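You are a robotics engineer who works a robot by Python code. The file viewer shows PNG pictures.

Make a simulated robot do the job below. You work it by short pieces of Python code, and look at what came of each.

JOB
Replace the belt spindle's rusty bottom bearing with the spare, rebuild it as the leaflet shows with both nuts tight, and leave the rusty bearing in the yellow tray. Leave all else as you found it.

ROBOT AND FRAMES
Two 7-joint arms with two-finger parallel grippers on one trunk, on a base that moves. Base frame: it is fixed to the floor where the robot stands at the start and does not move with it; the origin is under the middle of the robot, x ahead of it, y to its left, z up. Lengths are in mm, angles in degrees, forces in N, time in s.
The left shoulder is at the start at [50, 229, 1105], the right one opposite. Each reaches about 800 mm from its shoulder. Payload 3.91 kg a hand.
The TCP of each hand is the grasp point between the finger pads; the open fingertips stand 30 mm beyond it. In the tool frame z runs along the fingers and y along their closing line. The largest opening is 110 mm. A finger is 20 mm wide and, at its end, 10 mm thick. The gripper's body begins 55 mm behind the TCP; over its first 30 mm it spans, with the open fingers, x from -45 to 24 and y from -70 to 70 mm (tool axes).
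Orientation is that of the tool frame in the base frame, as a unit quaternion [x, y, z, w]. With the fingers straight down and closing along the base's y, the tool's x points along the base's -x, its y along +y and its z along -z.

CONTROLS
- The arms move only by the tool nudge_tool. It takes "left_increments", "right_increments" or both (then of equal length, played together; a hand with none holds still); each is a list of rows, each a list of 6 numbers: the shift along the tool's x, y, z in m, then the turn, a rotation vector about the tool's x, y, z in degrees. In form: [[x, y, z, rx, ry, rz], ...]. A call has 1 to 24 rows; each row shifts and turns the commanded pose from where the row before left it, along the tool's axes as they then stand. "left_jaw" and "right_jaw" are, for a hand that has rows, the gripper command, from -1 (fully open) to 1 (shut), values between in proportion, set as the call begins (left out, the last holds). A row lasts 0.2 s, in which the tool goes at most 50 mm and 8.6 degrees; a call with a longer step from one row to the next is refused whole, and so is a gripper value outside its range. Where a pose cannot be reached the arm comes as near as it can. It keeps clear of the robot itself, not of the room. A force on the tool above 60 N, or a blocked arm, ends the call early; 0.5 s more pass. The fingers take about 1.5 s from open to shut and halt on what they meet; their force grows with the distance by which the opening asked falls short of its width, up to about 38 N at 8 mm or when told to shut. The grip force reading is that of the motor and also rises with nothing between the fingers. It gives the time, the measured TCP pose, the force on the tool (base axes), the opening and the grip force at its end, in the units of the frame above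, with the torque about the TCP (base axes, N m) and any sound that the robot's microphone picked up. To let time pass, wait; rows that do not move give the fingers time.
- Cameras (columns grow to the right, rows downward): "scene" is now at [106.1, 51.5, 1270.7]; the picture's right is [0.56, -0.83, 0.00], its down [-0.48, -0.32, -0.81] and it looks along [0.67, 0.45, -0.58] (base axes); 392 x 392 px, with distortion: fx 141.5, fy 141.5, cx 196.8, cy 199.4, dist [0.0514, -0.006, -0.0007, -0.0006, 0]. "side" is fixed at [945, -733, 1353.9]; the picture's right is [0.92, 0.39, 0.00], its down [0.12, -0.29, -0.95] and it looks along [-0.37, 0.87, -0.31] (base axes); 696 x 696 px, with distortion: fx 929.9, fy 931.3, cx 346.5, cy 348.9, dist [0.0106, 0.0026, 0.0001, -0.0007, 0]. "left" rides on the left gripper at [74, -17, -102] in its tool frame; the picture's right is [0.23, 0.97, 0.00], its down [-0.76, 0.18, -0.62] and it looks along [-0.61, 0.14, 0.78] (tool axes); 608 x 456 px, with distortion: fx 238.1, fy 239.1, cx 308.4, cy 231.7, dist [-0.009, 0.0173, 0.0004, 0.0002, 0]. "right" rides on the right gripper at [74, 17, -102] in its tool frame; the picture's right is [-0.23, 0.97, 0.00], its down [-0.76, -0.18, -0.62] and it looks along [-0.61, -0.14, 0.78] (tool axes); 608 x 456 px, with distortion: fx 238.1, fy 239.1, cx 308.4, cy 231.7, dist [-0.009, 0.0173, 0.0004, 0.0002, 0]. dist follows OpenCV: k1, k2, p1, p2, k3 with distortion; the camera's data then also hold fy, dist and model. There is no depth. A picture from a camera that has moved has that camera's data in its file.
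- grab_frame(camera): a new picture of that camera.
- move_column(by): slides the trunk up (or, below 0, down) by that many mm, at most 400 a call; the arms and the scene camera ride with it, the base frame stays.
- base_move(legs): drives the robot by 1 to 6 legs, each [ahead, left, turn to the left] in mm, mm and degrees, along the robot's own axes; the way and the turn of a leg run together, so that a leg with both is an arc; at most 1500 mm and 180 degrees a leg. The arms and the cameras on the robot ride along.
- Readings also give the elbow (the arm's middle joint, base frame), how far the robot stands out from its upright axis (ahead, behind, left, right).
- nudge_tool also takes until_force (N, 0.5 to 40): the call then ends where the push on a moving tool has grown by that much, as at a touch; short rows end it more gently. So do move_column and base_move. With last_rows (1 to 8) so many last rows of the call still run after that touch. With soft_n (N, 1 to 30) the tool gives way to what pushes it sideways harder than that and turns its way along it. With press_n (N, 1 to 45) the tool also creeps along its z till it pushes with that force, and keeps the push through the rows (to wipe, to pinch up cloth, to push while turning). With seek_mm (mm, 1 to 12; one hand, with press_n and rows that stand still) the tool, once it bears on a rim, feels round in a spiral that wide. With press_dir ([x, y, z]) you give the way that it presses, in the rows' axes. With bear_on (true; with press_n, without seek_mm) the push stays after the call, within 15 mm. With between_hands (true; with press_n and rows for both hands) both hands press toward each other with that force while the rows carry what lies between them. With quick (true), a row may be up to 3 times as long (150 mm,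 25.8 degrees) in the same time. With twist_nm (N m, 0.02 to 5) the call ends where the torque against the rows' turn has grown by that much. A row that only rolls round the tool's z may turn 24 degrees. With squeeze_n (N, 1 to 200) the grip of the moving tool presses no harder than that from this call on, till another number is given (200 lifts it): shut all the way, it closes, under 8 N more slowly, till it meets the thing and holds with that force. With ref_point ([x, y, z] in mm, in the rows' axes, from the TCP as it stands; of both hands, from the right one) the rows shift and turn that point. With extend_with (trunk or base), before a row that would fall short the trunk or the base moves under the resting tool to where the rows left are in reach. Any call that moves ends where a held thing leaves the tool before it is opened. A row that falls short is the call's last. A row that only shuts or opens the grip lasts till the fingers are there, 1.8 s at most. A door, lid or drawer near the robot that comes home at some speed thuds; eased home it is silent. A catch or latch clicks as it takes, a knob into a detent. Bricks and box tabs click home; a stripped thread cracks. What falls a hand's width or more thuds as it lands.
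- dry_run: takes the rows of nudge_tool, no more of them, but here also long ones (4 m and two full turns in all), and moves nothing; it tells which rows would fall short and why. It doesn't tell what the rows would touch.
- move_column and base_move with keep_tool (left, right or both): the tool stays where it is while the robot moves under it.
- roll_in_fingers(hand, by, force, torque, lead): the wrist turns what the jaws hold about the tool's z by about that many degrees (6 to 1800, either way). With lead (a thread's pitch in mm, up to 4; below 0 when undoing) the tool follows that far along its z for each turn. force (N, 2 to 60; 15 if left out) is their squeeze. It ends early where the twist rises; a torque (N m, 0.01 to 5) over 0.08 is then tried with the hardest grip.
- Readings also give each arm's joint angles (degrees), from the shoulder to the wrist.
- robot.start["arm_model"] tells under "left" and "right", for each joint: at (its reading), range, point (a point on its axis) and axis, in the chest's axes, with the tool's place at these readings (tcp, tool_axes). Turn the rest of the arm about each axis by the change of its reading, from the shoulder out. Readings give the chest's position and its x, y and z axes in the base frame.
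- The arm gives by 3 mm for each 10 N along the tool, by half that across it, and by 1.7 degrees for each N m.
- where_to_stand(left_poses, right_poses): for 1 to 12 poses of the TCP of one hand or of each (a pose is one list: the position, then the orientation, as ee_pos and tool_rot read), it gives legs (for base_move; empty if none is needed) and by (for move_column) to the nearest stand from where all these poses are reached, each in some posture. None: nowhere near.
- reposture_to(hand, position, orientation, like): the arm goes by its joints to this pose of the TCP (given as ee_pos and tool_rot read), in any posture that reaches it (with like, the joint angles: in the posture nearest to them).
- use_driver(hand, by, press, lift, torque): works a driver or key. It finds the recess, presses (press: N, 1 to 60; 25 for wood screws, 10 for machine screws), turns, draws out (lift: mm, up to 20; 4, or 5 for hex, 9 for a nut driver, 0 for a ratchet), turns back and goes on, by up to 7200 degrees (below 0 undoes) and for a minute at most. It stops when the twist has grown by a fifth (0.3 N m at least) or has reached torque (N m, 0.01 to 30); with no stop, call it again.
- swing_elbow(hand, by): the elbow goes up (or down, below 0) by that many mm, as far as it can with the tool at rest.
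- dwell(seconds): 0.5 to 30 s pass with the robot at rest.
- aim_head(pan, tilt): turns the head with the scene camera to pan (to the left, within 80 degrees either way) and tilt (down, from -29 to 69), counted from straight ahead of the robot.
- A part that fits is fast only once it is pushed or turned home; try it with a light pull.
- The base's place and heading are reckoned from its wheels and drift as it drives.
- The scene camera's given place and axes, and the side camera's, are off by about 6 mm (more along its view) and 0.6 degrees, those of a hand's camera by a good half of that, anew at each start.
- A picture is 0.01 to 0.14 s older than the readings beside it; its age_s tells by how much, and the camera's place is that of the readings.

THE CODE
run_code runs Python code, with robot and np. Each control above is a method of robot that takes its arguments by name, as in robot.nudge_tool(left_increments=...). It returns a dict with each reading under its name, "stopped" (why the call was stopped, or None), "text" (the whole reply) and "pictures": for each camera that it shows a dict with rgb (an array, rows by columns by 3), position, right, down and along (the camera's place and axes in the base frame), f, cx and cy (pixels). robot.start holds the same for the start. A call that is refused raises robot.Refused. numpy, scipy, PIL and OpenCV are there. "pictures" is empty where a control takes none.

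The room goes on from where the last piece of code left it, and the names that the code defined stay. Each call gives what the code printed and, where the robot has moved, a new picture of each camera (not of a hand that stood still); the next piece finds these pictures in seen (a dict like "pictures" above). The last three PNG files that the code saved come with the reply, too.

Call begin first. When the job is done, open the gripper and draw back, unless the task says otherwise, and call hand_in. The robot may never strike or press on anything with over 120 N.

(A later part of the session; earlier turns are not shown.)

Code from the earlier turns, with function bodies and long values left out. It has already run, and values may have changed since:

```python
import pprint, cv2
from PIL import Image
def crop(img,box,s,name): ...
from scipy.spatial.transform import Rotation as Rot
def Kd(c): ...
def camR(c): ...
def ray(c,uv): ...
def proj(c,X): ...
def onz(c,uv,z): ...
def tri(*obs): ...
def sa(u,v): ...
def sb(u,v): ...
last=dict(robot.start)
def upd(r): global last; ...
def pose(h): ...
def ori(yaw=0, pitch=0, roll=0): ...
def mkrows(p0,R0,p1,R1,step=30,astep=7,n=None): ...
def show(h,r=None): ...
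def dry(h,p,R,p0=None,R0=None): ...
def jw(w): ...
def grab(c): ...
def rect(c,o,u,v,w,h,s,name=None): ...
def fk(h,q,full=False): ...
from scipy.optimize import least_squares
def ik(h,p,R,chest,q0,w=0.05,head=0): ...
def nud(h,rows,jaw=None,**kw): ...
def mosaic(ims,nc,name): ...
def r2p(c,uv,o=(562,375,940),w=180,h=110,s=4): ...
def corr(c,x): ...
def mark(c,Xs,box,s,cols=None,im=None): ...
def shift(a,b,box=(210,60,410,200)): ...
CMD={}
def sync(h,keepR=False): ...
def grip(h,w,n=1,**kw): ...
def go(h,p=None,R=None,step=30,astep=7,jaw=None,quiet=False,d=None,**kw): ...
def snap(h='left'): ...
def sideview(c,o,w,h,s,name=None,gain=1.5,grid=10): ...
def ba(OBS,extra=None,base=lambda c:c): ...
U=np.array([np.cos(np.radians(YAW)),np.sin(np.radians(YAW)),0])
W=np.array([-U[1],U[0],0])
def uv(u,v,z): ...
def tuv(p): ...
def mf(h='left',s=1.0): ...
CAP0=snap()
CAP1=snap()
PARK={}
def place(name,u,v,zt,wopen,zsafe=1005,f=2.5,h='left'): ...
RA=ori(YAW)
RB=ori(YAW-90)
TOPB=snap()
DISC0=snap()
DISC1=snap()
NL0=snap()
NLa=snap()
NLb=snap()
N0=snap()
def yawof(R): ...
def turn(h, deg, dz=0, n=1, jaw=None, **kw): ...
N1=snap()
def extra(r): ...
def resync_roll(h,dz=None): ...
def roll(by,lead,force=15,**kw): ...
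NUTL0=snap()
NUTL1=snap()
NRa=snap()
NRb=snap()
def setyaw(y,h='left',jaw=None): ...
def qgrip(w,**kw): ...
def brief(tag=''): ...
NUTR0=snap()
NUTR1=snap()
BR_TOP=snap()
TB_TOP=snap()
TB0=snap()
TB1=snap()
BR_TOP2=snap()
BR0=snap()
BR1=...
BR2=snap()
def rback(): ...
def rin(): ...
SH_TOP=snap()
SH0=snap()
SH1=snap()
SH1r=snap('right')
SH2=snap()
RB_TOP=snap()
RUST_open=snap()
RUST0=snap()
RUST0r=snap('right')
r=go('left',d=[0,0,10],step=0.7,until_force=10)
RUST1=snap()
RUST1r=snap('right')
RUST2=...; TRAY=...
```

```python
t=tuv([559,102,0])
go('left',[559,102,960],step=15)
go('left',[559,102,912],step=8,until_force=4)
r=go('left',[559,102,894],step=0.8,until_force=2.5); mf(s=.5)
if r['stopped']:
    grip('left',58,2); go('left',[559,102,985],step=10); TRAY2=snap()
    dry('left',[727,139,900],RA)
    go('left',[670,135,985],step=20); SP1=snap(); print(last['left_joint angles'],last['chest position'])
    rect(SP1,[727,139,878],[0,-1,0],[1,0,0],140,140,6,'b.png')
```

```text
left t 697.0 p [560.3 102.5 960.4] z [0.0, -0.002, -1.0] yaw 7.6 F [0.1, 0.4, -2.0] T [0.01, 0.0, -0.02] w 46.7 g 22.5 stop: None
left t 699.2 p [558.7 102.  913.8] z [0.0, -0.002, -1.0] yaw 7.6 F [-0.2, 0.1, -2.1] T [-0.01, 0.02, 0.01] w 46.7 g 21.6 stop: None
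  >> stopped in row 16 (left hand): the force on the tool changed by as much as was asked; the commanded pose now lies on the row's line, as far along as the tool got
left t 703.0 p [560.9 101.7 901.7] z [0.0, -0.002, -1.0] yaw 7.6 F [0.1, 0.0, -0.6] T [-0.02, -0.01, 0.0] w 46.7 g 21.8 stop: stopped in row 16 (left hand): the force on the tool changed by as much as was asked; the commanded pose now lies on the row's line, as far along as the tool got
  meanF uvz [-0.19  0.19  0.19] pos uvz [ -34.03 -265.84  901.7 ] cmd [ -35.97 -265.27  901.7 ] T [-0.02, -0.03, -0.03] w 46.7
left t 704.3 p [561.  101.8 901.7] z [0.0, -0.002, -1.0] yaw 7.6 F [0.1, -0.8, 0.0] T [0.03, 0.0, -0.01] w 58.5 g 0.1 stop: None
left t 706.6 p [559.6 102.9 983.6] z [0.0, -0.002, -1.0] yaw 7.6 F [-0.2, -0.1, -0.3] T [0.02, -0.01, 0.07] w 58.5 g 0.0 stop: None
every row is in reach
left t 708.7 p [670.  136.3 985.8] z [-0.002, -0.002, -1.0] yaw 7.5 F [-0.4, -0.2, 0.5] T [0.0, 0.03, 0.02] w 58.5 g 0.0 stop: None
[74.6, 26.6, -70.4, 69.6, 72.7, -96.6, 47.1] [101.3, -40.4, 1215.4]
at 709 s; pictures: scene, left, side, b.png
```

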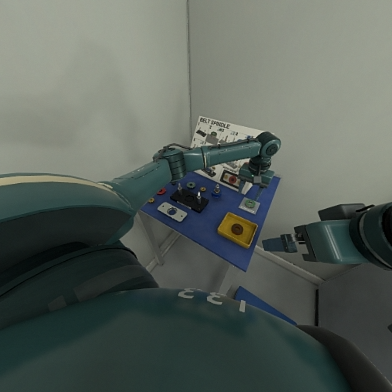

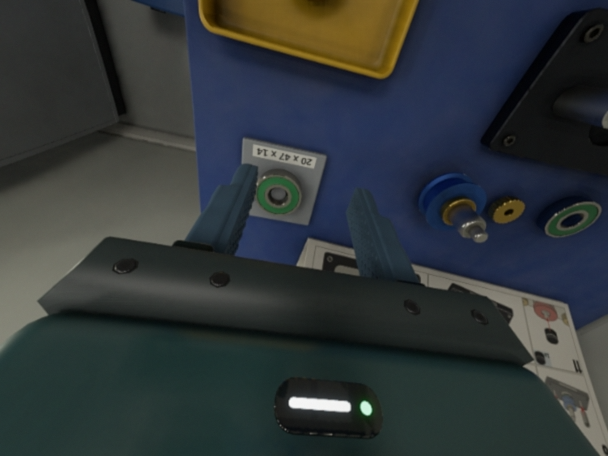

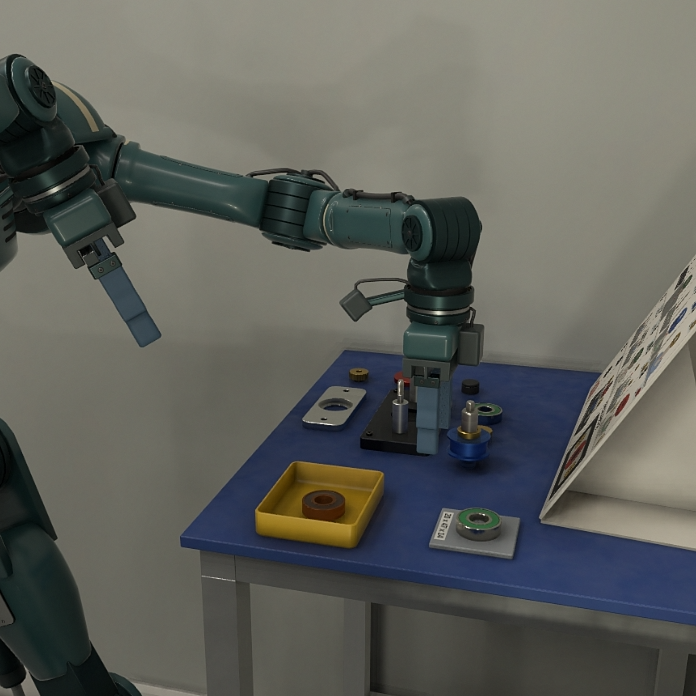

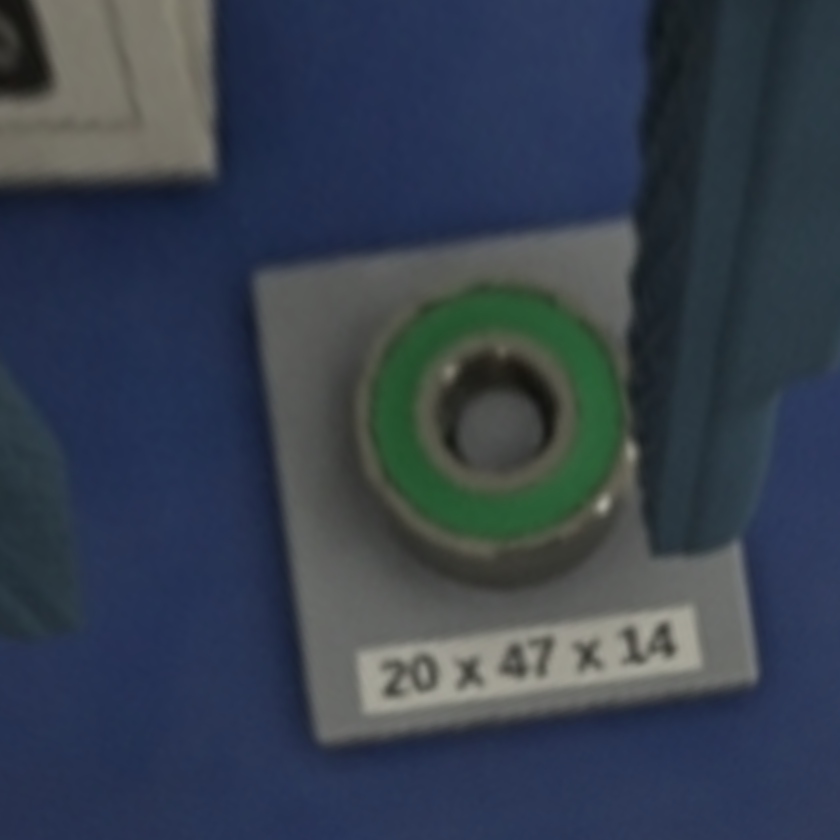

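```python
allL=[CAP0,CAP1,TOPB,DISC0,DISC1,NL0,NLa,NLb,N0,N1,NUTL0,NUTL1,NRa,NRb,NUTR0,NUTR1,BR_TOP,TB_TOP,TB0,TB1,BR_TOP2,BR0,BR1,BR2,SH_TOP,SH0,SH1,SH2,RB_TOP,RUST0,RUST1,RUST2,TRAY,SP1]
mp=np.mean([c['R'].inv().apply(c['position']-c['p']) for c in allL],0)
mR=Rot.from_matrix([(c['R'].inv().as_matrix()@camR(c)) for c in allL]).mean().as_matrix(); print(mp,mR.T)
def tcam(c):
    d={k:c[k] for k in('rgb','f','fy','cx','cy','dist')}; d['position']=mp; d['right'],d['down'],d['along']=mR.T; return d
def trect(c,z,w=70,h=70,s=8,gain=1.4,o=(0,0)):
    # tool-frame top view: picture right = +y tool, picture up = +x tool (toward the camera)
    im=rect(tcam(c),[o[0],o[1],z],[0,1,0],[1,0,0],w,h,s); im=np.clip(im*gain,0,255).astype(np.uint8)
    cx,cy=int(w*s/2),int(h*s/2); cv2.line(im,(cx-8,cy),(cx+8,cy),(255,0,0),1); cv2.line(im,(cx,cy-8),(cx,cy+8),(255,0,0),1); return im
from scipy.ndimage import map_coordinates, gaussian_filter
def fitring(c,z,r,x0=(0,0),sr=2.0,arc=None,cam=None,free_r=True,it=3):
    cam=cam or tcam(c); img=c['rgb'].astype(float); ctr=np.array(x0,float)
    th=np.radians(np.arange(0,360,4) if arc is None else np.array(arc))
    for k in range(it):
        rr=r+np.linspace(-sr,sr,41)
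        X=np.stack([ctr[0]+np.outer(np.cos(th),rr),ctr[1]+np.outer(np.sin(th),rr),np.full((len(th),len(rr)),z)],-1)
        p=proj(cam,X.reshape(-1,3)); S_=np.stack([map_coordinates(img[...,j],[p[:,1],p[:,0]],order=3,prefilter=True).reshape(len(th),-1) for j in range(3)],-1)
        G=np.linalg.norm(np.gradient(gaussian_filter(S_,(0,2,0)),axis=1),axis=-1); j=G[:,2:-2].argmax(1)+2
        E=X[np.arange(len(th)),j,:2]
        f=(lambda q:np.linalg.norm(E-q[:2],axis=1)-q[2]) if free_r else (lambda q:np.r_[np.linalg.norm(E-q[:2],axis=1)-r,q[2]-r])
        s=least_squares(f,[*ctr,r],loss='cauchy',f_scale=0.2); ctr=s.x[:2]
        if free_r: r=s.x[2]
    return np.r_[s.x,np.median(abs(s.fun))].round(2)
def green(c,z,cam=None,o=(0,0)):
    s=6; im=rect(cam or tcam(c),[o[0],o[1],z],[0,1,0],[1,0,0],70,70,s).astype(float)
    g=(im[...,1]-np.maximum(im[...,0],im[...,2]))/(im.sum(-1)+30); m=(g>0.5*np.percentile(g,90)).astype(np.uint8)
    cs,_=cv2.findContours(m,cv2.RETR_EXTERNAL,cv2.CHAIN_APPROX_NONE); cc=max(cs,key=cv2.contourArea)[:,0].astype(float)
    E=np.c_[o[0]+35-cc[:,1]/s,o[1]+cc[:,0]/s-35]
    q=least_squares(lambda q:np.linalg.norm(E-q[:2],axis=1)-q[2],[*E.mean(0),20],loss='cauchy',f_scale=0.3); return q.x.round(2)
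print('TB0',green(TB0,24.5),fitring(TB0,24.5,20.7,green(TB0,24.5)[:2]),'TB1',green(TB1,24.5))
print('RUST',fitring(RUST0,23,23.5,(-1,0)),fitring(RUST0,23,10,(-1,0)),fitring(RUST2,23,10,(-1,0)))
go('left',[726.5,126.2,960],step=15); SP2=snap(); print('spare',green(SP2,960-878),last['left_joint angles'])
mosaic([trect(RUST0,23),trect(TB0,24.5),trect(SP2,82)],3,'a.png')
```

```text
[  68.42  -13.81 -101.43] [[ 0.22  0.98 -0.  ]
 [-0.77  0.17 -0.62]
 [-0.6   0.14  0.78]]
TB0 [-1.71 -0.04 20.64] [-2.12 -0.01 21.11  0.19] TB1 [-1.78 -0.02 20.75]
RUST [-1.09 -0.26 23.14  0.1 ] [-1.2  -0.17  9.82  0.1 ] [-1.31 -0.2   9.87  0.1 ]
left t 710.6 p [728.2 125.  959.7] z [-0.002, -0.002, -1.0] yaw 7.6 F [-0.4, 0.1, -0.3] T [0.0, 0.01, -0.01] w 58.5 g 0.1 stop: None
spare [ 0.22  0.86 21.11] [77.0, 13.2, -71.2, 41.8, 70.0, -90.7, 33.8]
at 711 s; pictures: scene, left, side, a.png
```

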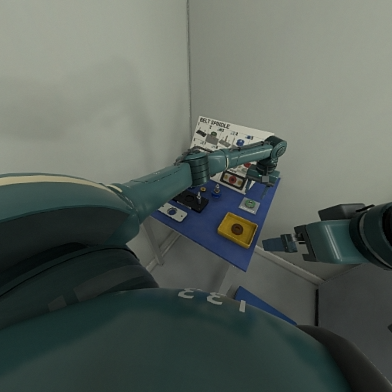

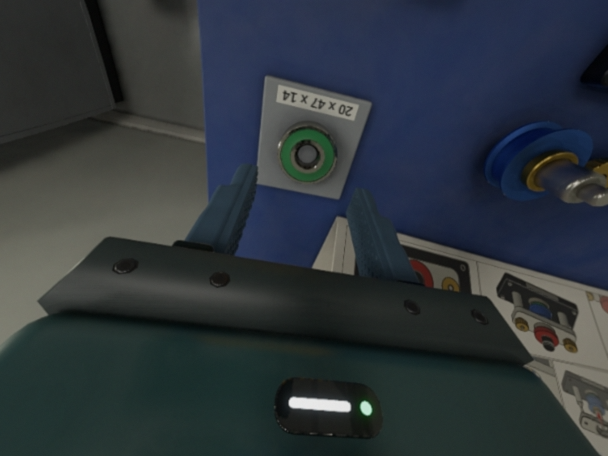

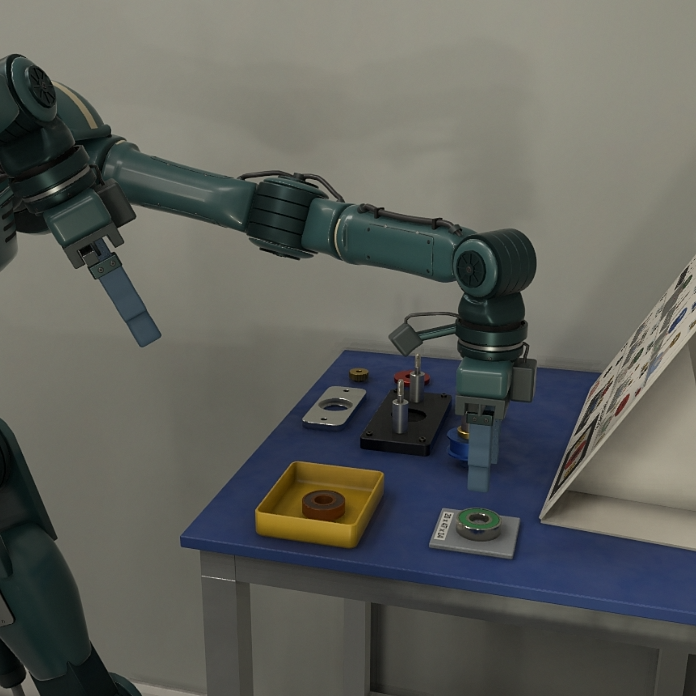

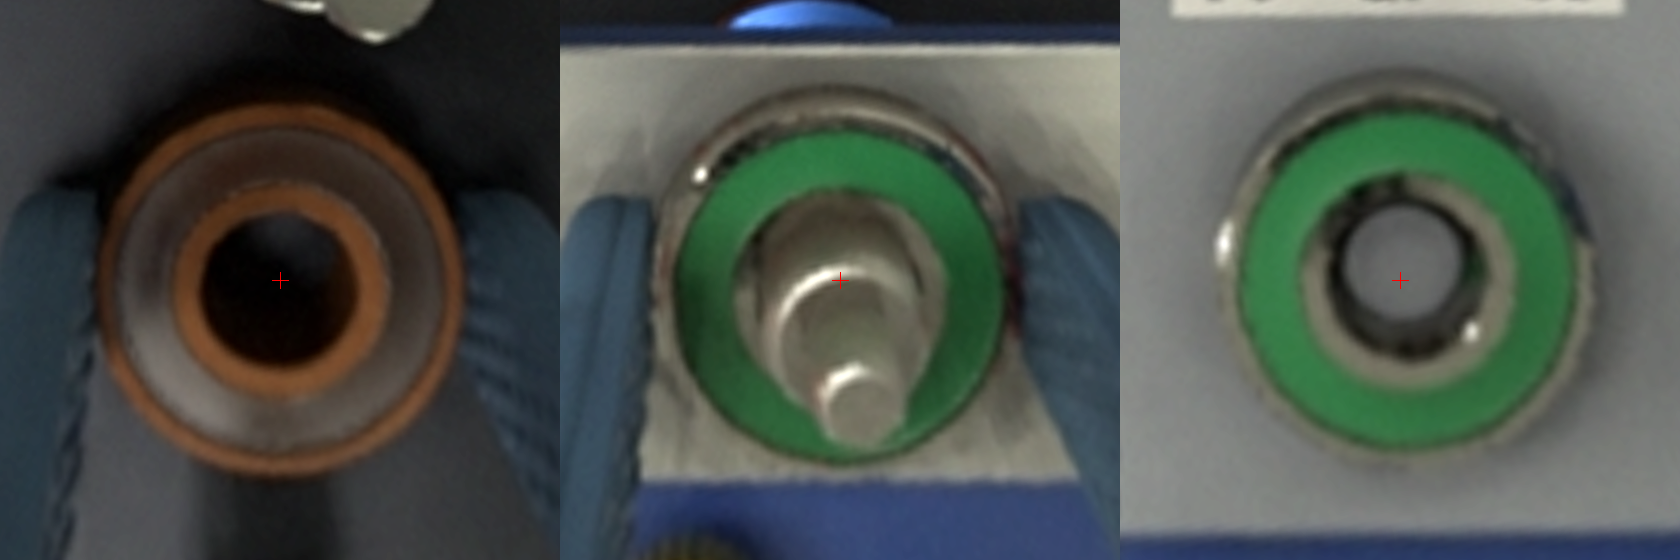

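```python
go('left',[726,126.8,910],step=8,until_force=5)
r=go('left',[726,126.8,888],step=1,until_force=2.5); mf(s=.5)
go('left',d=[0,0,8.5],step=2); mf(s=.5); c=snap(); g=green(c,24); print(g,last['left_joint angles'],last['chest position'])
def tshift(dx,dy,h='left'):
    go(h,d=CMD[h][1].apply([dx,dy,0])*np.array([1,1,0]),quiet=True)
for k in range(3):
    e=g[:2]-np.array([-1.2,-0.1])
    if np.abs(e).max()<0.4: break
    tshift(*e); c=snap(); g=green(c,24); print(g)
mosaic([trect(RUST_open,23),trect(c,24)],2,'a.png')
```

```text
left t 713.4 p [727.6 125.4 909.4] z [0.0, -0.002, -1.0] yaw 7.6 F [-0.5, -0.1, 0.0] T [-0.02, 0.03, -0.01] w 58.5 g 0.0 stop: None
  >> stopped in row 17 (left hand): the force on the tool changed by as much as was asked; the commanded pose now lies on the row's line, as far along as the tool got
left t 717.3 p [726.6 126.5 896.2] z [0.0, -0.002, -1.0] yaw 7.6 F [-0.1, -0.6, 0.7] T [0.04, 0.01, -0.01] w 58.5 g 0.1 stop: stopped in row 17 (left hand): the force on the tool changed by as much as was asked; the commanded pose now lies on the row's line, as far along as the tool got
  meanF uvz [ 0.3  -0.55  0.43] pos uvz [ 133.4  -263.45  896.3 ] cmd [ 132.85 -263.07  896.2 ] T [-0.03, -0.03, -0.01] w 58.5
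left t 719.8 p [726.5 126.1 903.6] z [0.0, -0.002, -1.0] yaw 7.6 F [-0.1, -1.3, 1.1] T [-0.01, 0.01, -0.01] w 58.5 g 0.0 stop: None
  meanF uvz [-0.01  0.28  0.26] pos uvz [ 133.26 -263.73  903.5 ] cmd [ 132.85 -263.07  904.7 ] T [-0.01, 0.01, -0.04] w 58.5
[-0.49  0.24 20.71] [72.3, 10.8, -71.1, 36.5, 67.5, -84.8, 31.2] [101.3, -40.4, 1215.4]
[-1.09 -0.65 20.73]
[-1.   -0.6  20.74]
[-1.33  0.83 20.7 ]
at 724 s; pictures: scene, left, side, a.png
```

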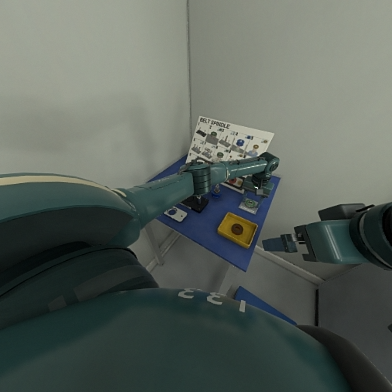

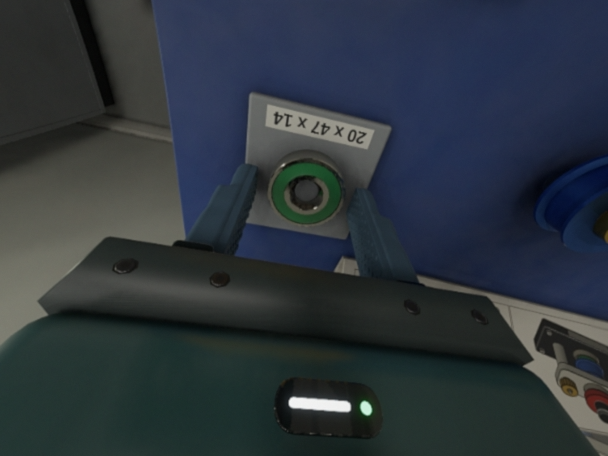

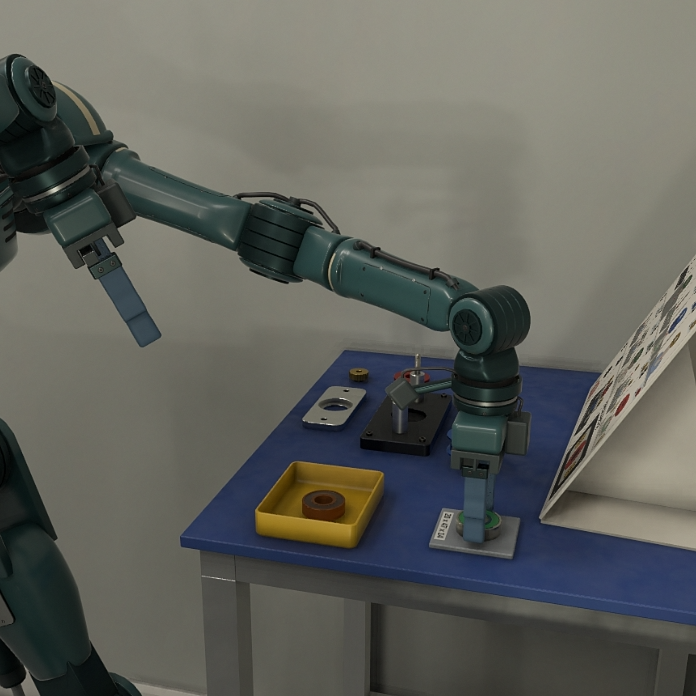

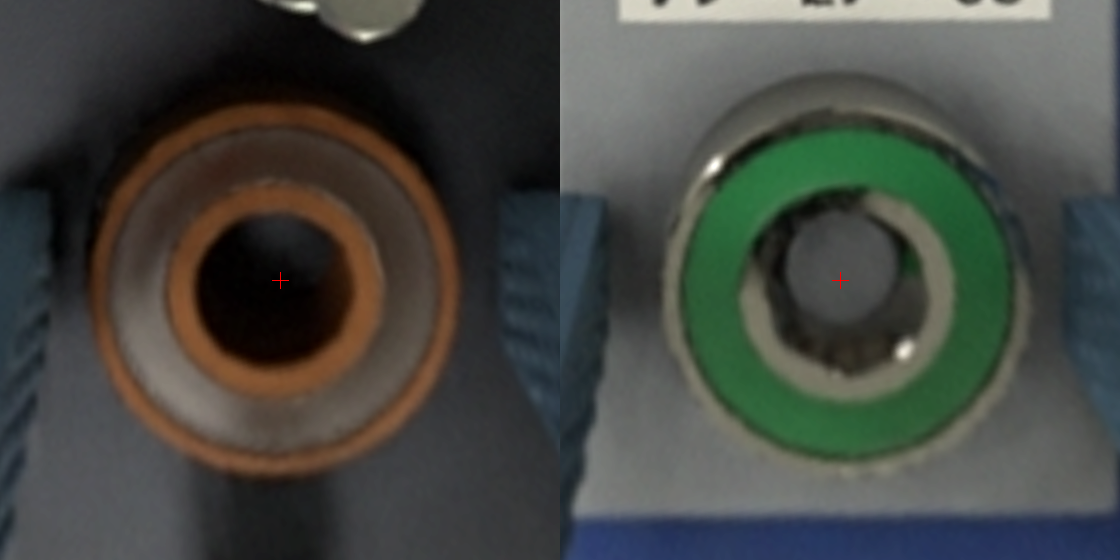

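```python
grip('left',None,squeeze_n=25); mf(s=.5)
r=go('left',d=[0,0,15],step=2,until_force=6); mf(s=.5)
go('left',[720,127,1010],step=15)
go('left',uv(0.3,-0.2,1010),RB,step=20); print(last['left_joint angles'])
rback(); rin()
go('left',uv(0.3,-0.2,960),step=12)
go('left',uv(0.3,-0.2,919.5),step=5,until_force=4); mf(s=.5)
c=snap(); cr=snap('right'); print(green(c,24))
def cmpv(a,b,z,w=110,h=150,o=(30,0),s=5,gain=2):
    return [trect(x,z,w,h,s,gain,o) for x in(a,b)]
A,B=cmpv(RUST1,c,42); Image.fromarray(np.hstack([A,B,np.dstack([A.mean(-1),B.mean(-1),B.mean(-1)]).astype(np.uint8)])).save('a.png')
mosaic([sideview(x,uv(0,0,895),130,60,7,grid=5,gain=2) for x in(RUST1r,cr)],1,'b.png')
```

```text
left t 724.6 p [725.1 126.3 904. ] z [0.0, -0.002, -1.0] yaw 7.6 F [-0.5, 0.2, 0.8] T [0.05, 0.02, -0.06] w 46.4 g 23.1 stop: None
  meanF uvz [ 0.26 -0.04  0.02] pos uvz [ 131.89 -263.45  904.  ] cmd [ 131.83 -263.78  904.7 ] T [-0.02, 0.0, -0.02] w 46.4
left t 727.1 p [725.  125.8 918.9] z [0.0, -0.002, -1.0] yaw 7.6 F [-0.7, 0.2, -0.2] T [0.01, 0.01, 0.0] w 46.4 g 22.2 stop: None
  meanF uvz [-0.1   0.44 -1.26] pos uvz [ 131.75 -263.73  918.6 ] cmd [ 131.83 -263.78  919.7 ] T [-0.02, -0.05, -0.01] w 46.4
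left t 729.3 p [ 720.7  124.6 1009.7] z [0.0, -0.002, -1.0] yaw 7.6 F [-0.2, -0.6, -0.8] T [-0.01, -0.02, 0.03] w 46.4 g 22.2 stop: None
left t 732.8 p [ 559.6  368.8 1007.1] z [0.0, 0.0, -1.0] yaw -82.5 F [0.5, 0.3, -0.3] T [-0.01, -0.01, 0.0] w 46.4 g 23.2 stop: None
[68.4, 67.9, -65.8, 93.5, 82.4, -94.6, -58.9]
right t 735.5 p [ 449.7  131.6 1029.9] z [0.524, 0.631, -0.571] yaw 50.2 F [-0.7, -1.1, -0.1] T [0.0, -0.02, -0.01] w 109.9 g 0.2 stop: None
right t 737.9 p [484.4 256.2 958.9] z [0.523, 0.628, -0.576] yaw 50.2 F [0.6, -0.6, 0.1] T [-0.01, 0.0, 0.02] w 109.9 g 0.1 stop: None
  !! off cmd [ 0.88 -0.54 -3.4 ] [-0.01  0.16 -0.16]
left t 739.2 p [560.3 369.  956.6] z [-0.003, -0.0, -1.0] yaw -82.5 F [-0.3, -1.6, -1.1] T [0.01, -0.04, 0.05] w 46.4 g 22.3 stop: None
  !! off cmd [ 1.28 -1.04 -2.7 ] [-0.01  0.16 -0.16]
left t 741.4 p [560.7 368.5 916.8] z [-0.003, -0.0, -1.0] yaw -82.5 F [0.0, -0.3, -0.4] T [0.0, 0.01, 0.0] w 46.4 g 22.1 stop: None
  meanF uvz [ 0.13 -0.14 -0.57] pos uvz [  1.4  -1.6 917. ] cmd [  0.3  -0.2 919.5] T [-0.01, 0.02, 0.03] w 46.4
[-1.21  0.21 20.4 ]
at 743 s; pictures: scene, right, left, side, a.png, b.png
```

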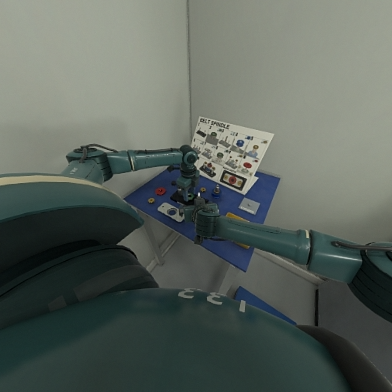

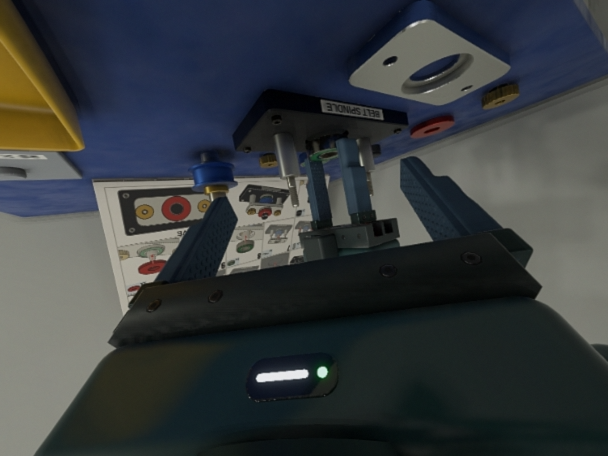

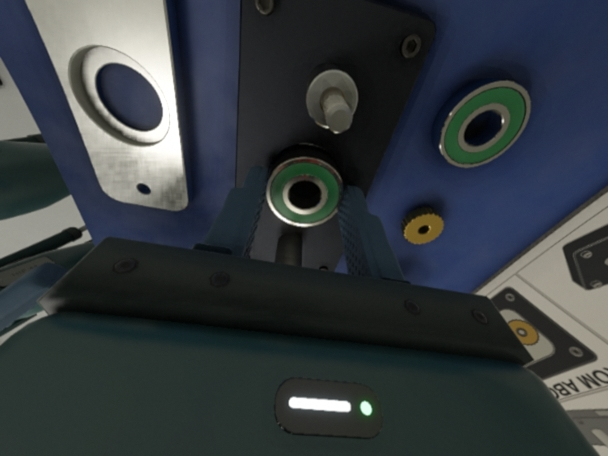

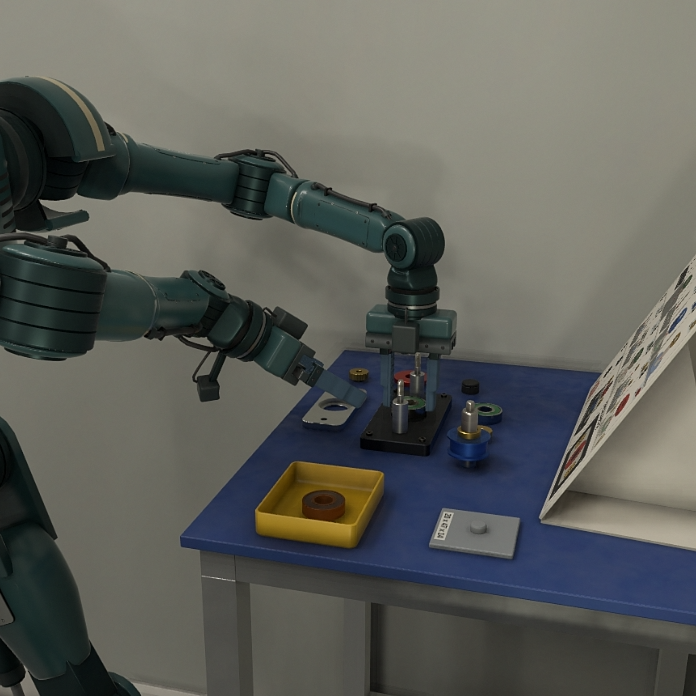

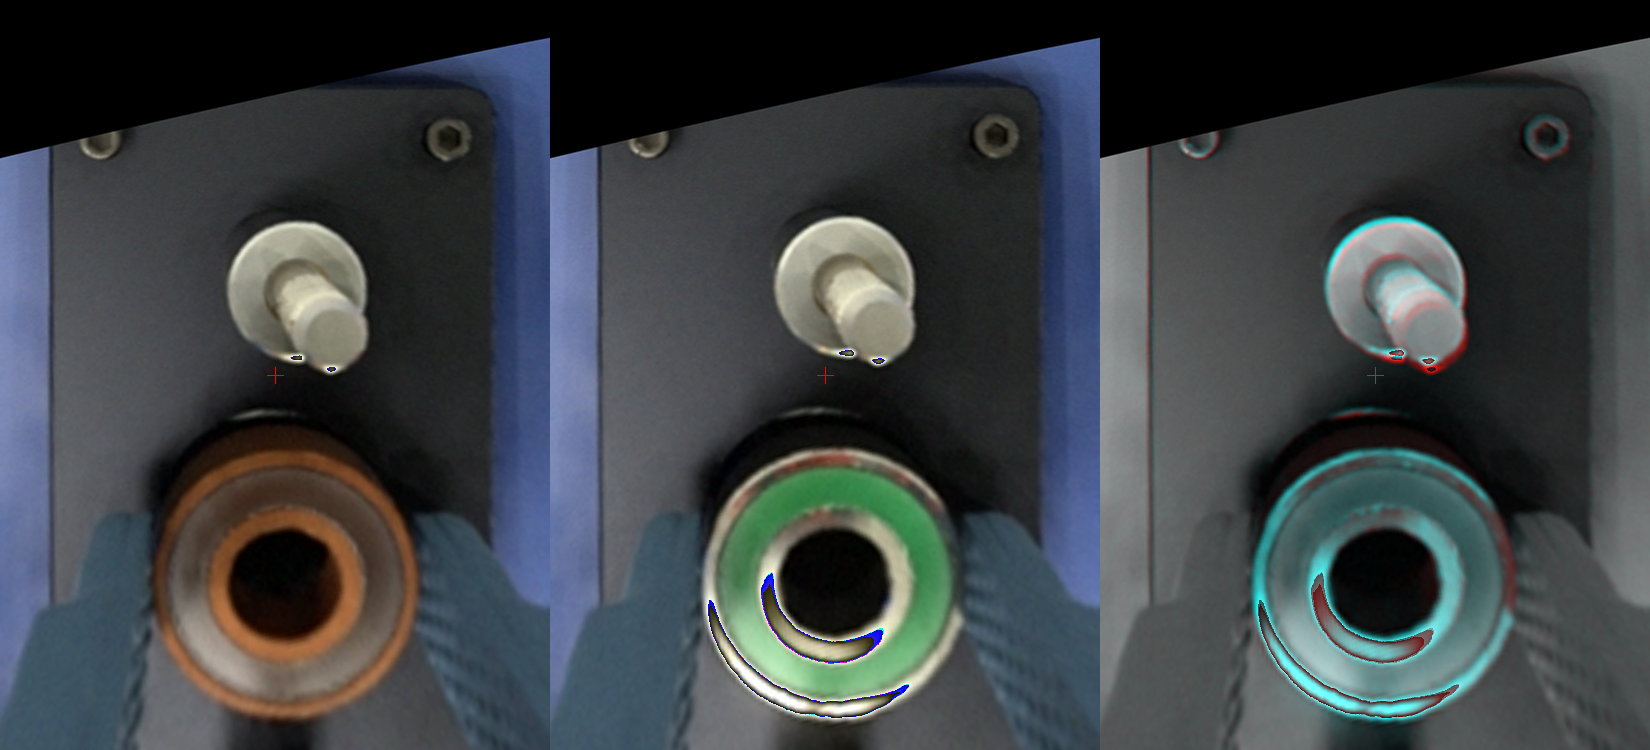

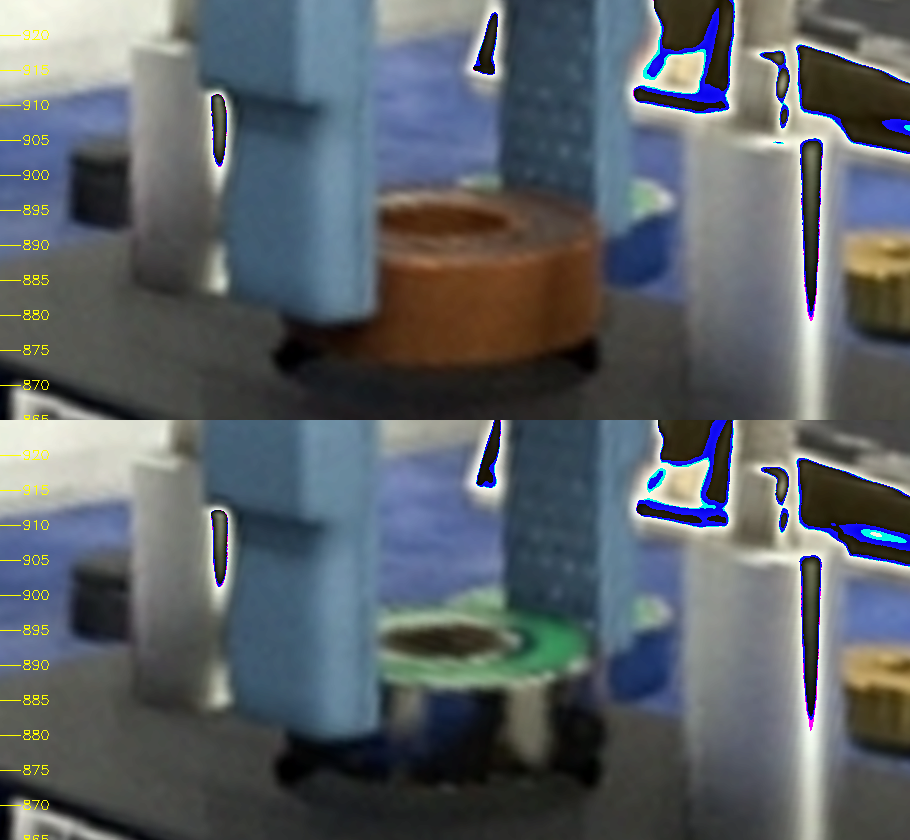

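```python
go('left',uv(0.0,0.3,918),step=1)
r=go('left',uv(0.0,0.3,905),step=0.6,until_force=4); mf()
c=snap(); cr=snap('right'); print(green(c,24))
A,B=cmpv(RUST0,c,31,gain=1.8); Image.fromarray(np.hstack([A,B,np.dstack([A.mean(-1),B.mean(-1),B.mean(-1)]).astype(np.uint8)])).save('a.png')
mosaic([sideview(x,uv(0,0,885),130,50,7,grid=5,gain=2.0) for x in(RUST0r,cr)],1,'b.png')
```

```text
left t 743.6 p [559.4 369.6 915.9] z [0.0, 0.0, -1.0] yaw -82.5 F [-0.5, -0.7, -1.3] T [0.01, 0.01, 0.01] w 46.4 g 22.4 stop: None
  >> stopped in row 10 (left hand): the force on the tool changed by as much as was asked; the commanded pose now lies on the row's line, as far along as the tool got
left t 746.2 p [559.3 368.8 913.3] z [0.002, -0.001, -1.0] yaw -82.5 F [-0.8, 0.7, -0.7] T [0.03, 0.02, 0.05] w 46.4 g 21.9 stop: stopped in row 10 (left hand): the force on the tool changed by as much as was asked; the commanded pose now lies on the row's line, as far along as the tool got
  meanF uvz [-0.53  0.32 -0.62] pos uvz [  0.15  -1.13 913.5 ] cmd [  0.    0.3 913.3] T [0.02, 0.02, 0.04] w 46.4
[-1.42  0.1  20.71]
at 748 s; pictures: scene, left, side, a.png, b.png
```

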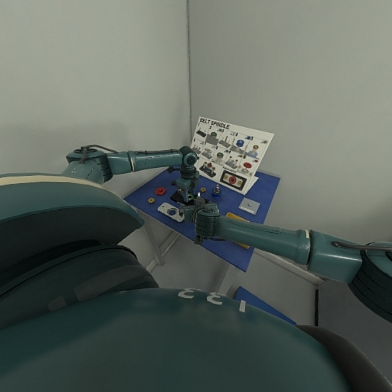

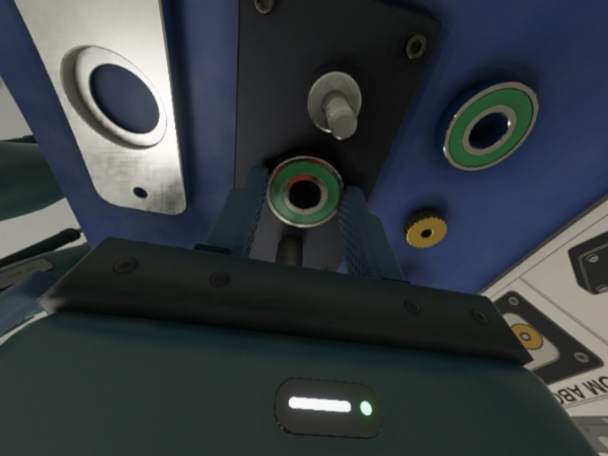

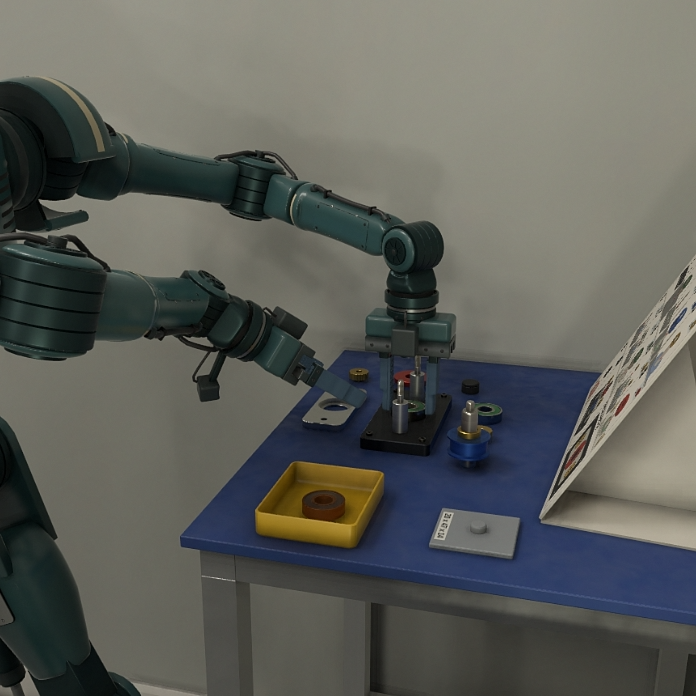

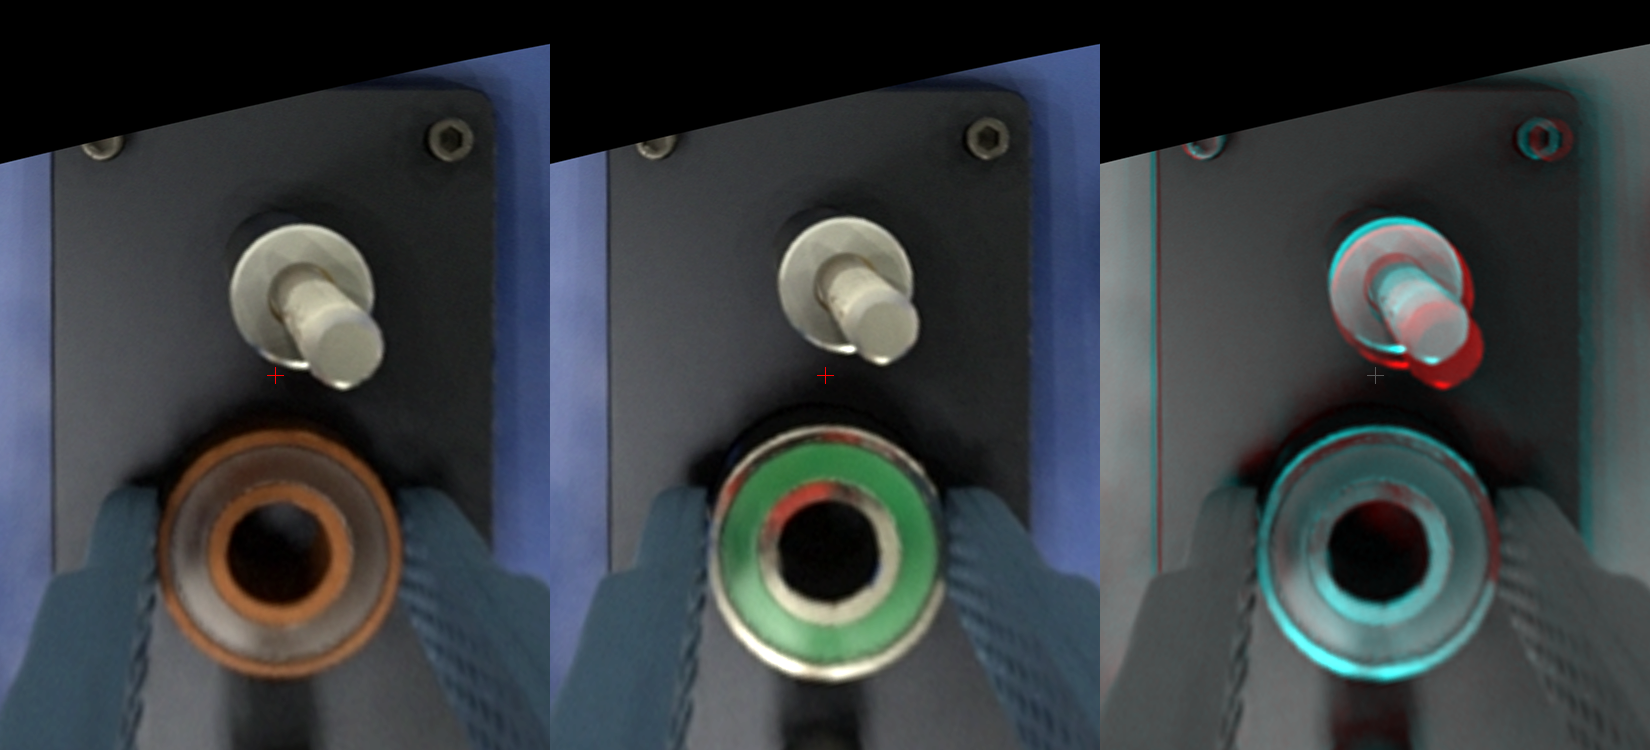

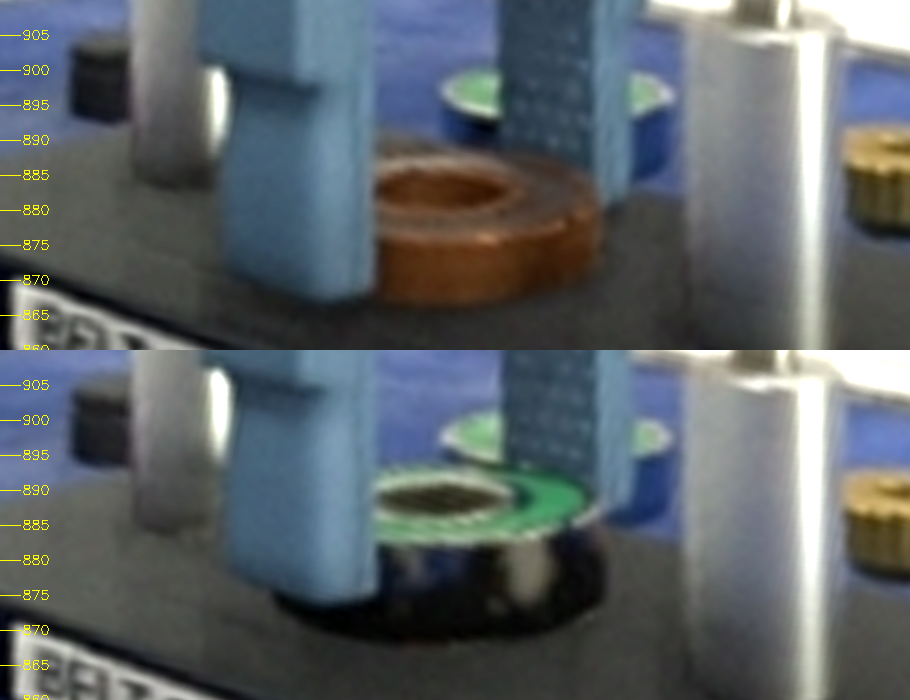

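```python
def gimg(c,o,ax,ay,w,s=4):
    im=rect(tcam(c),o,ax,ay,w,w,s).astype(np.float32).mean(-1); return np.log(im+12)
FE_plateL=[(34,79,879,16),(-34,79,879,16),(0,55,917,27)]
def relpose(ref,cur,feats,zt=35,verbose=True):
    pr,Rr=ref['cmd']; pc,Rc=cur['cmd']
    Xs=[Rr.inv().apply(uv(*f[:3])-pr) for f in feats]
    x=np.r_[Rr.inv().apply(pc-pr),np.degrees((Rr.inv()*Rc).as_rotvec())]; x0=x.copy(); tc=tcam(cur)
    def T(x,X): return Rot.from_rotvec(np.radians(x[3:])).inv().apply(X-x[:3])
    for it in range(4):
        obs=[];Ri=Rot.from_rotvec(np.radians(x[3:])).inv(); ax,ay=Ri.apply([0,1,0]),Ri.apply([1,0,0]);ccs=[]
        for X,f in zip(Xs,feats):
            p=proj(tc,X)[0]; p2=proj(tc,T(x,X))[0]
            if min(p[1],p2[1])<6: continue
            A=gimg(ref,X,[0,1,0],[1,0,0],f[3]); B=gimg(cur,T(x,X),ax,ay,f[3]+10)
            A=A-gaussian_filter(A,8);B=B-gaussian_filter(B,8)
            M=cv2.matchTemplate(B,A,cv2.TM_CCOEFF_NORMED); j,i=np.unravel_index(M.argmax(),M.shape); cc=M.max()
            if not(0<i<M.shape[1]-1 and 0<j<M.shape[0]-1) or cc<0.4: continue
            di=(M[j,i-1]-M[j,i+1])/(2*(M[j,i-1]-2*cc+M[j,i+1]));dj=(M[j-1,i]-M[j+1,i])/(2*(M[j-1,i]-2*cc+M[j+1,i]))
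            obs.append((X,proj(tc,T(x,X)+ax*(i+di-20)/4-ay*(j+dj-20)/4)[0])); ccs.append(round(float(cc),2))
        s=least_squares(lambda x:np.r_[np.concatenate([proj(tc,T(x,X))[0]-p for X,p in obs])/0.2,(x[3:]-x0[3:])/0.25,(x[:3]-x0[:3])/3],x); x=s.x
    d=x[:3]+Rot.from_rotvec(np.radians(x[3:])).apply([0,0,zt])-[0,0,zt]; db=Rr.apply(d); out=np.array([db@U,db@W,db[2]])
    if verbose: print('  rel uvz',out,'rot',x[3:],'cc',ccs,'res',np.abs(s.fun[:-6]*.2).max().round(2))
    return out,x[3:]
relpose(RUST0,RUST1,FE_plateL); relpose(RUST0,RUST_open,FE_plateL); relpose(RUST0,c,FE_plateL)
print(fitring(RUST0,23.5,10,(-1,0)),fitring(RUST0,23.5,13.5,(-1,0),sr=1),fitring(RUST0,23.5,20.7,(-1,0),sr=1))
print(fitring(c,23.5,10,(-1,0)),fitring(c,23.5,13.5,(-1,0),sr=1),fitring(c,23.5,20.7,(-1,0),sr=1))
```

```text
rel uvz [ 0.35 -0.16 10.92] rot [ 0.    0.03 -0.02] cc [0.95, 0.86] res 0.01
  rel uvz [0.61 0.02 0.08] rot [-0.02 -0.01  0.03] cc [0.96, 0.96] res 0.01
  rel uvz [-0.01 -0.63  6.88] rot [-0.08  0.    0.06] cc [0.96, 0.9] res 0.02
[-1.48 -0.11  9.86  0.1 ] [-1.12  0.3  13.51  0.15] [-1.65  0.41 20.77  0.2 ]
[-1.13 -0.23  9.8   0.1 ] [-1.2  -0.08 13.47  0.13] [-1.86 -0.18 20.95  0.15]
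at 748 s; pictures: none, as the robot has not moved
```

```python
def servo(ref,feats,target=(0,0),tol=0.25,n=5,zt=35,gain=0.8):
    for k in range(n):
        c=snap(); d,rot=relpose(ref,c,feats,zt); e=np.array(target)-d[:2]
        if np.abs(e).max()<tol or k==n-1: break
        go('left',d=gain*(e[0]*U+e[1]*W),quiet=True)
    return c,d
go('left',d=[0,0,1.5],quiet=True)
c,d=servo(RUST0,FE_plateL,(-0.25,0.1))
r=go('left',d=[0,0,-10],step=0.5,until_force=4); mf(); c=snap(); relpose(RUST0,c,FE_plateL); cr=snap('right')
mosaic([sideview(x,uv(0,0,885),130,50,7,grid=5,gain=2.0) for x in(RUST0r,cr)],1,'b.png')
```

```text
rel uvz [ 0.97 -0.11  8.47] rot [-0.07  0.01  0.06] cc [0.95, 0.87] res 0.02
  rel uvz [-0.39  0.33  9.14] rot [-0.1   0.01  0.08] cc [0.96, 0.91] res 0.03
  >> stopped in row 18 (left hand): the force on the tool changed by as much as was asked; the commanded pose now lies on the row's line, as far along as the tool got
left t 754.2 p [558.9 368.9 907.2] z [0.003, -0.003, -1.0] yaw -82.3 F [0.2, 0.3, 0.7] T [0.06, 0.03, 0.01] w 46.4 g 22.4 stop: stopped in row 18 (left hand): the force on the tool changed by as much as was asked; the commanded pose now lies on the row's line, as far along as the tool got
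  meanF uvz [ 1.93  1.37 -0.05] pos uvz [ -0.4   -0.75 907.2 ] cmd [ -0.98   0.47 907.2 ] T [0.06, -0.02, 0.01] w 46.4
  rel uvz [-0.86 -0.21  2.27] rot [-0.16  0.    0.12] cc [0.96, 0.89] res 0.05
at 756 s; pictures: scene, left, side, b.png
```

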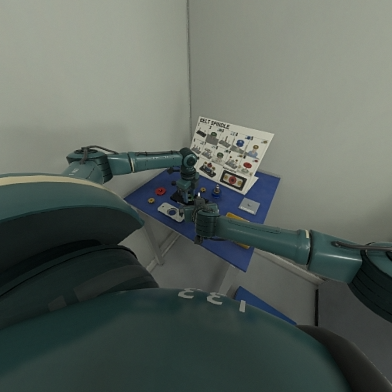

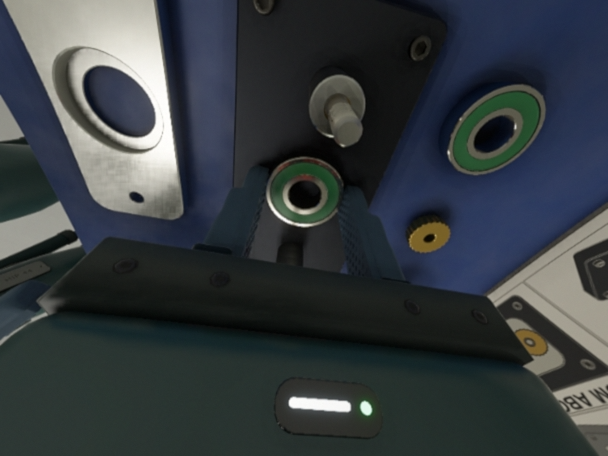

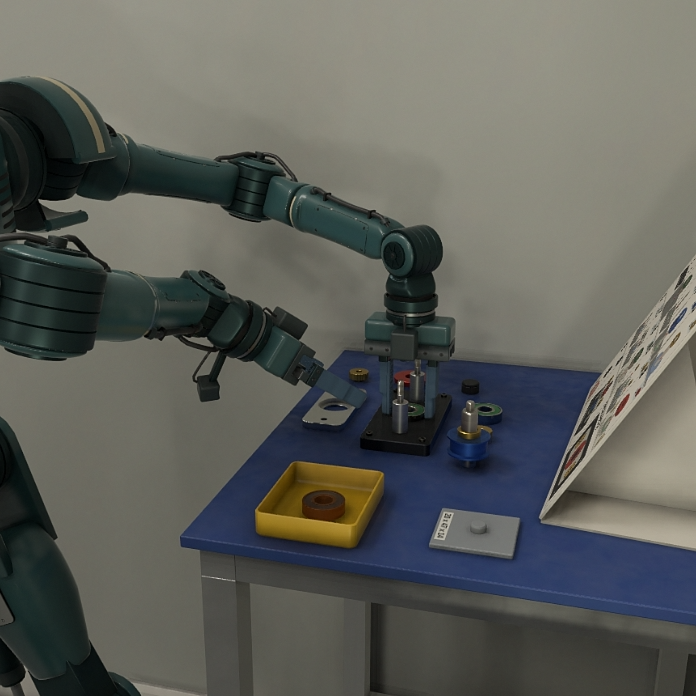

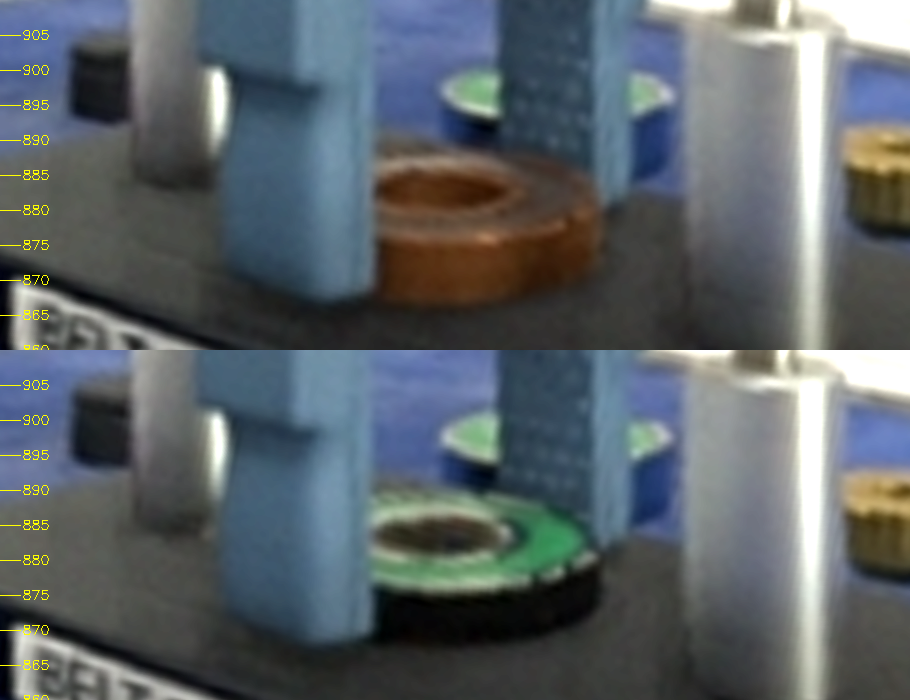

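```python
go('left',d=0.3*U+0.2*W,quiet=True)
r=go('left',d=[0,0,-5],step=0.4,until_force=12); mf(); c=snap(); relpose(RUST0,c,FE_plateL)
grip('left',58,2); mf(s=.5); c=snap(); relpose(RUST_open,c,FE_plateL); print(fitring(RUST_open,23.5,13.5,(-1,0),sr=1),fitring(c,23.5,13.5,(-1,0),sr=1))
go('left',uv(0,0.2,960),step=8); NB_TOP=snap(); cr=snap('right')
go('left',uv(0,0.2,1010),step=15)
mosaic([sideview(x,uv(0,0,885),110,40,9,grid=5,gain=2.0) for x in(SH1r,cr)],1,'b.png')
mosaic([np.clip(rect(x,uv(0,0,884),-W,U,180,90,5)*1.6,0,255).astype(np.uint8) for x in(RB_TOP,NB_TOP)],1,'a.png')
```

```text
!! off cmd [ 0.56 -1.27  4.8 ] [-0.16 -0.01  0.  ]
left t 759.4 p [558.9 369.  907. ] z [0.0, -0.003, -1.0] yaw -82.3 F [-1.4, 1.0, 10.0] T [-0.03, 0.07, -0.01] w 46.4 g 22.3 stop: None
  meanF uvz [-1.03  0.68  8.33] pos uvz [ -0.29  -0.67 907.  ] cmd [ -0.68   0.67 902.2 ] T [0.01, 0.06, -0.04] w 46.4
  rel uvz [-0.51 -0.18  1.08] rot [-0.21  0.08  0.11] cc [0.96, 0.94] res 0.06
left t 762.1 p [559.2 369.2 906.8] z [0.0, -0.003, -1.0] yaw -82.3 F [0.3, -0.3, 0.8] T [-0.02, -0.01, 0.01] w 58.3 g 0.1 stop: None
  meanF uvz [ 0.2   0.13 -0.05] pos uvz [  0.05  -0.41 906.9 ] cmd [ -0.68   0.67 902.2 ] T [0.0, 0.01, 0.03] w 58.3
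  rel uvz [-0.7   0.18  0.78] rot [-0.16  0.1   0.05] cc [0.96, 0.94] res 0.05
[-1.29 -0.85 13.86  0.15] [-1.76 -0.35 13.49  0.16]
left t 765.1 p [560.6 368.9 961.6] z [0.002, -0.001, -1.0] yaw -82.3 F [0.6, 0.7, 0.0] T [-0.01, 0.0, -0.01] w 58.3 g 0.1 stop: None
left t 767.3 p [ 560.5  370.2 1010.7] z [0.0, -0.003, -1.0] yaw -82.3 F [0.0, -0.4, 0.1] T [-0.02, 0.0, 0.02] w 58.3 g 0.0 stop: None
at 767 s; pictures: scene, left, side, b.png, a.png
```

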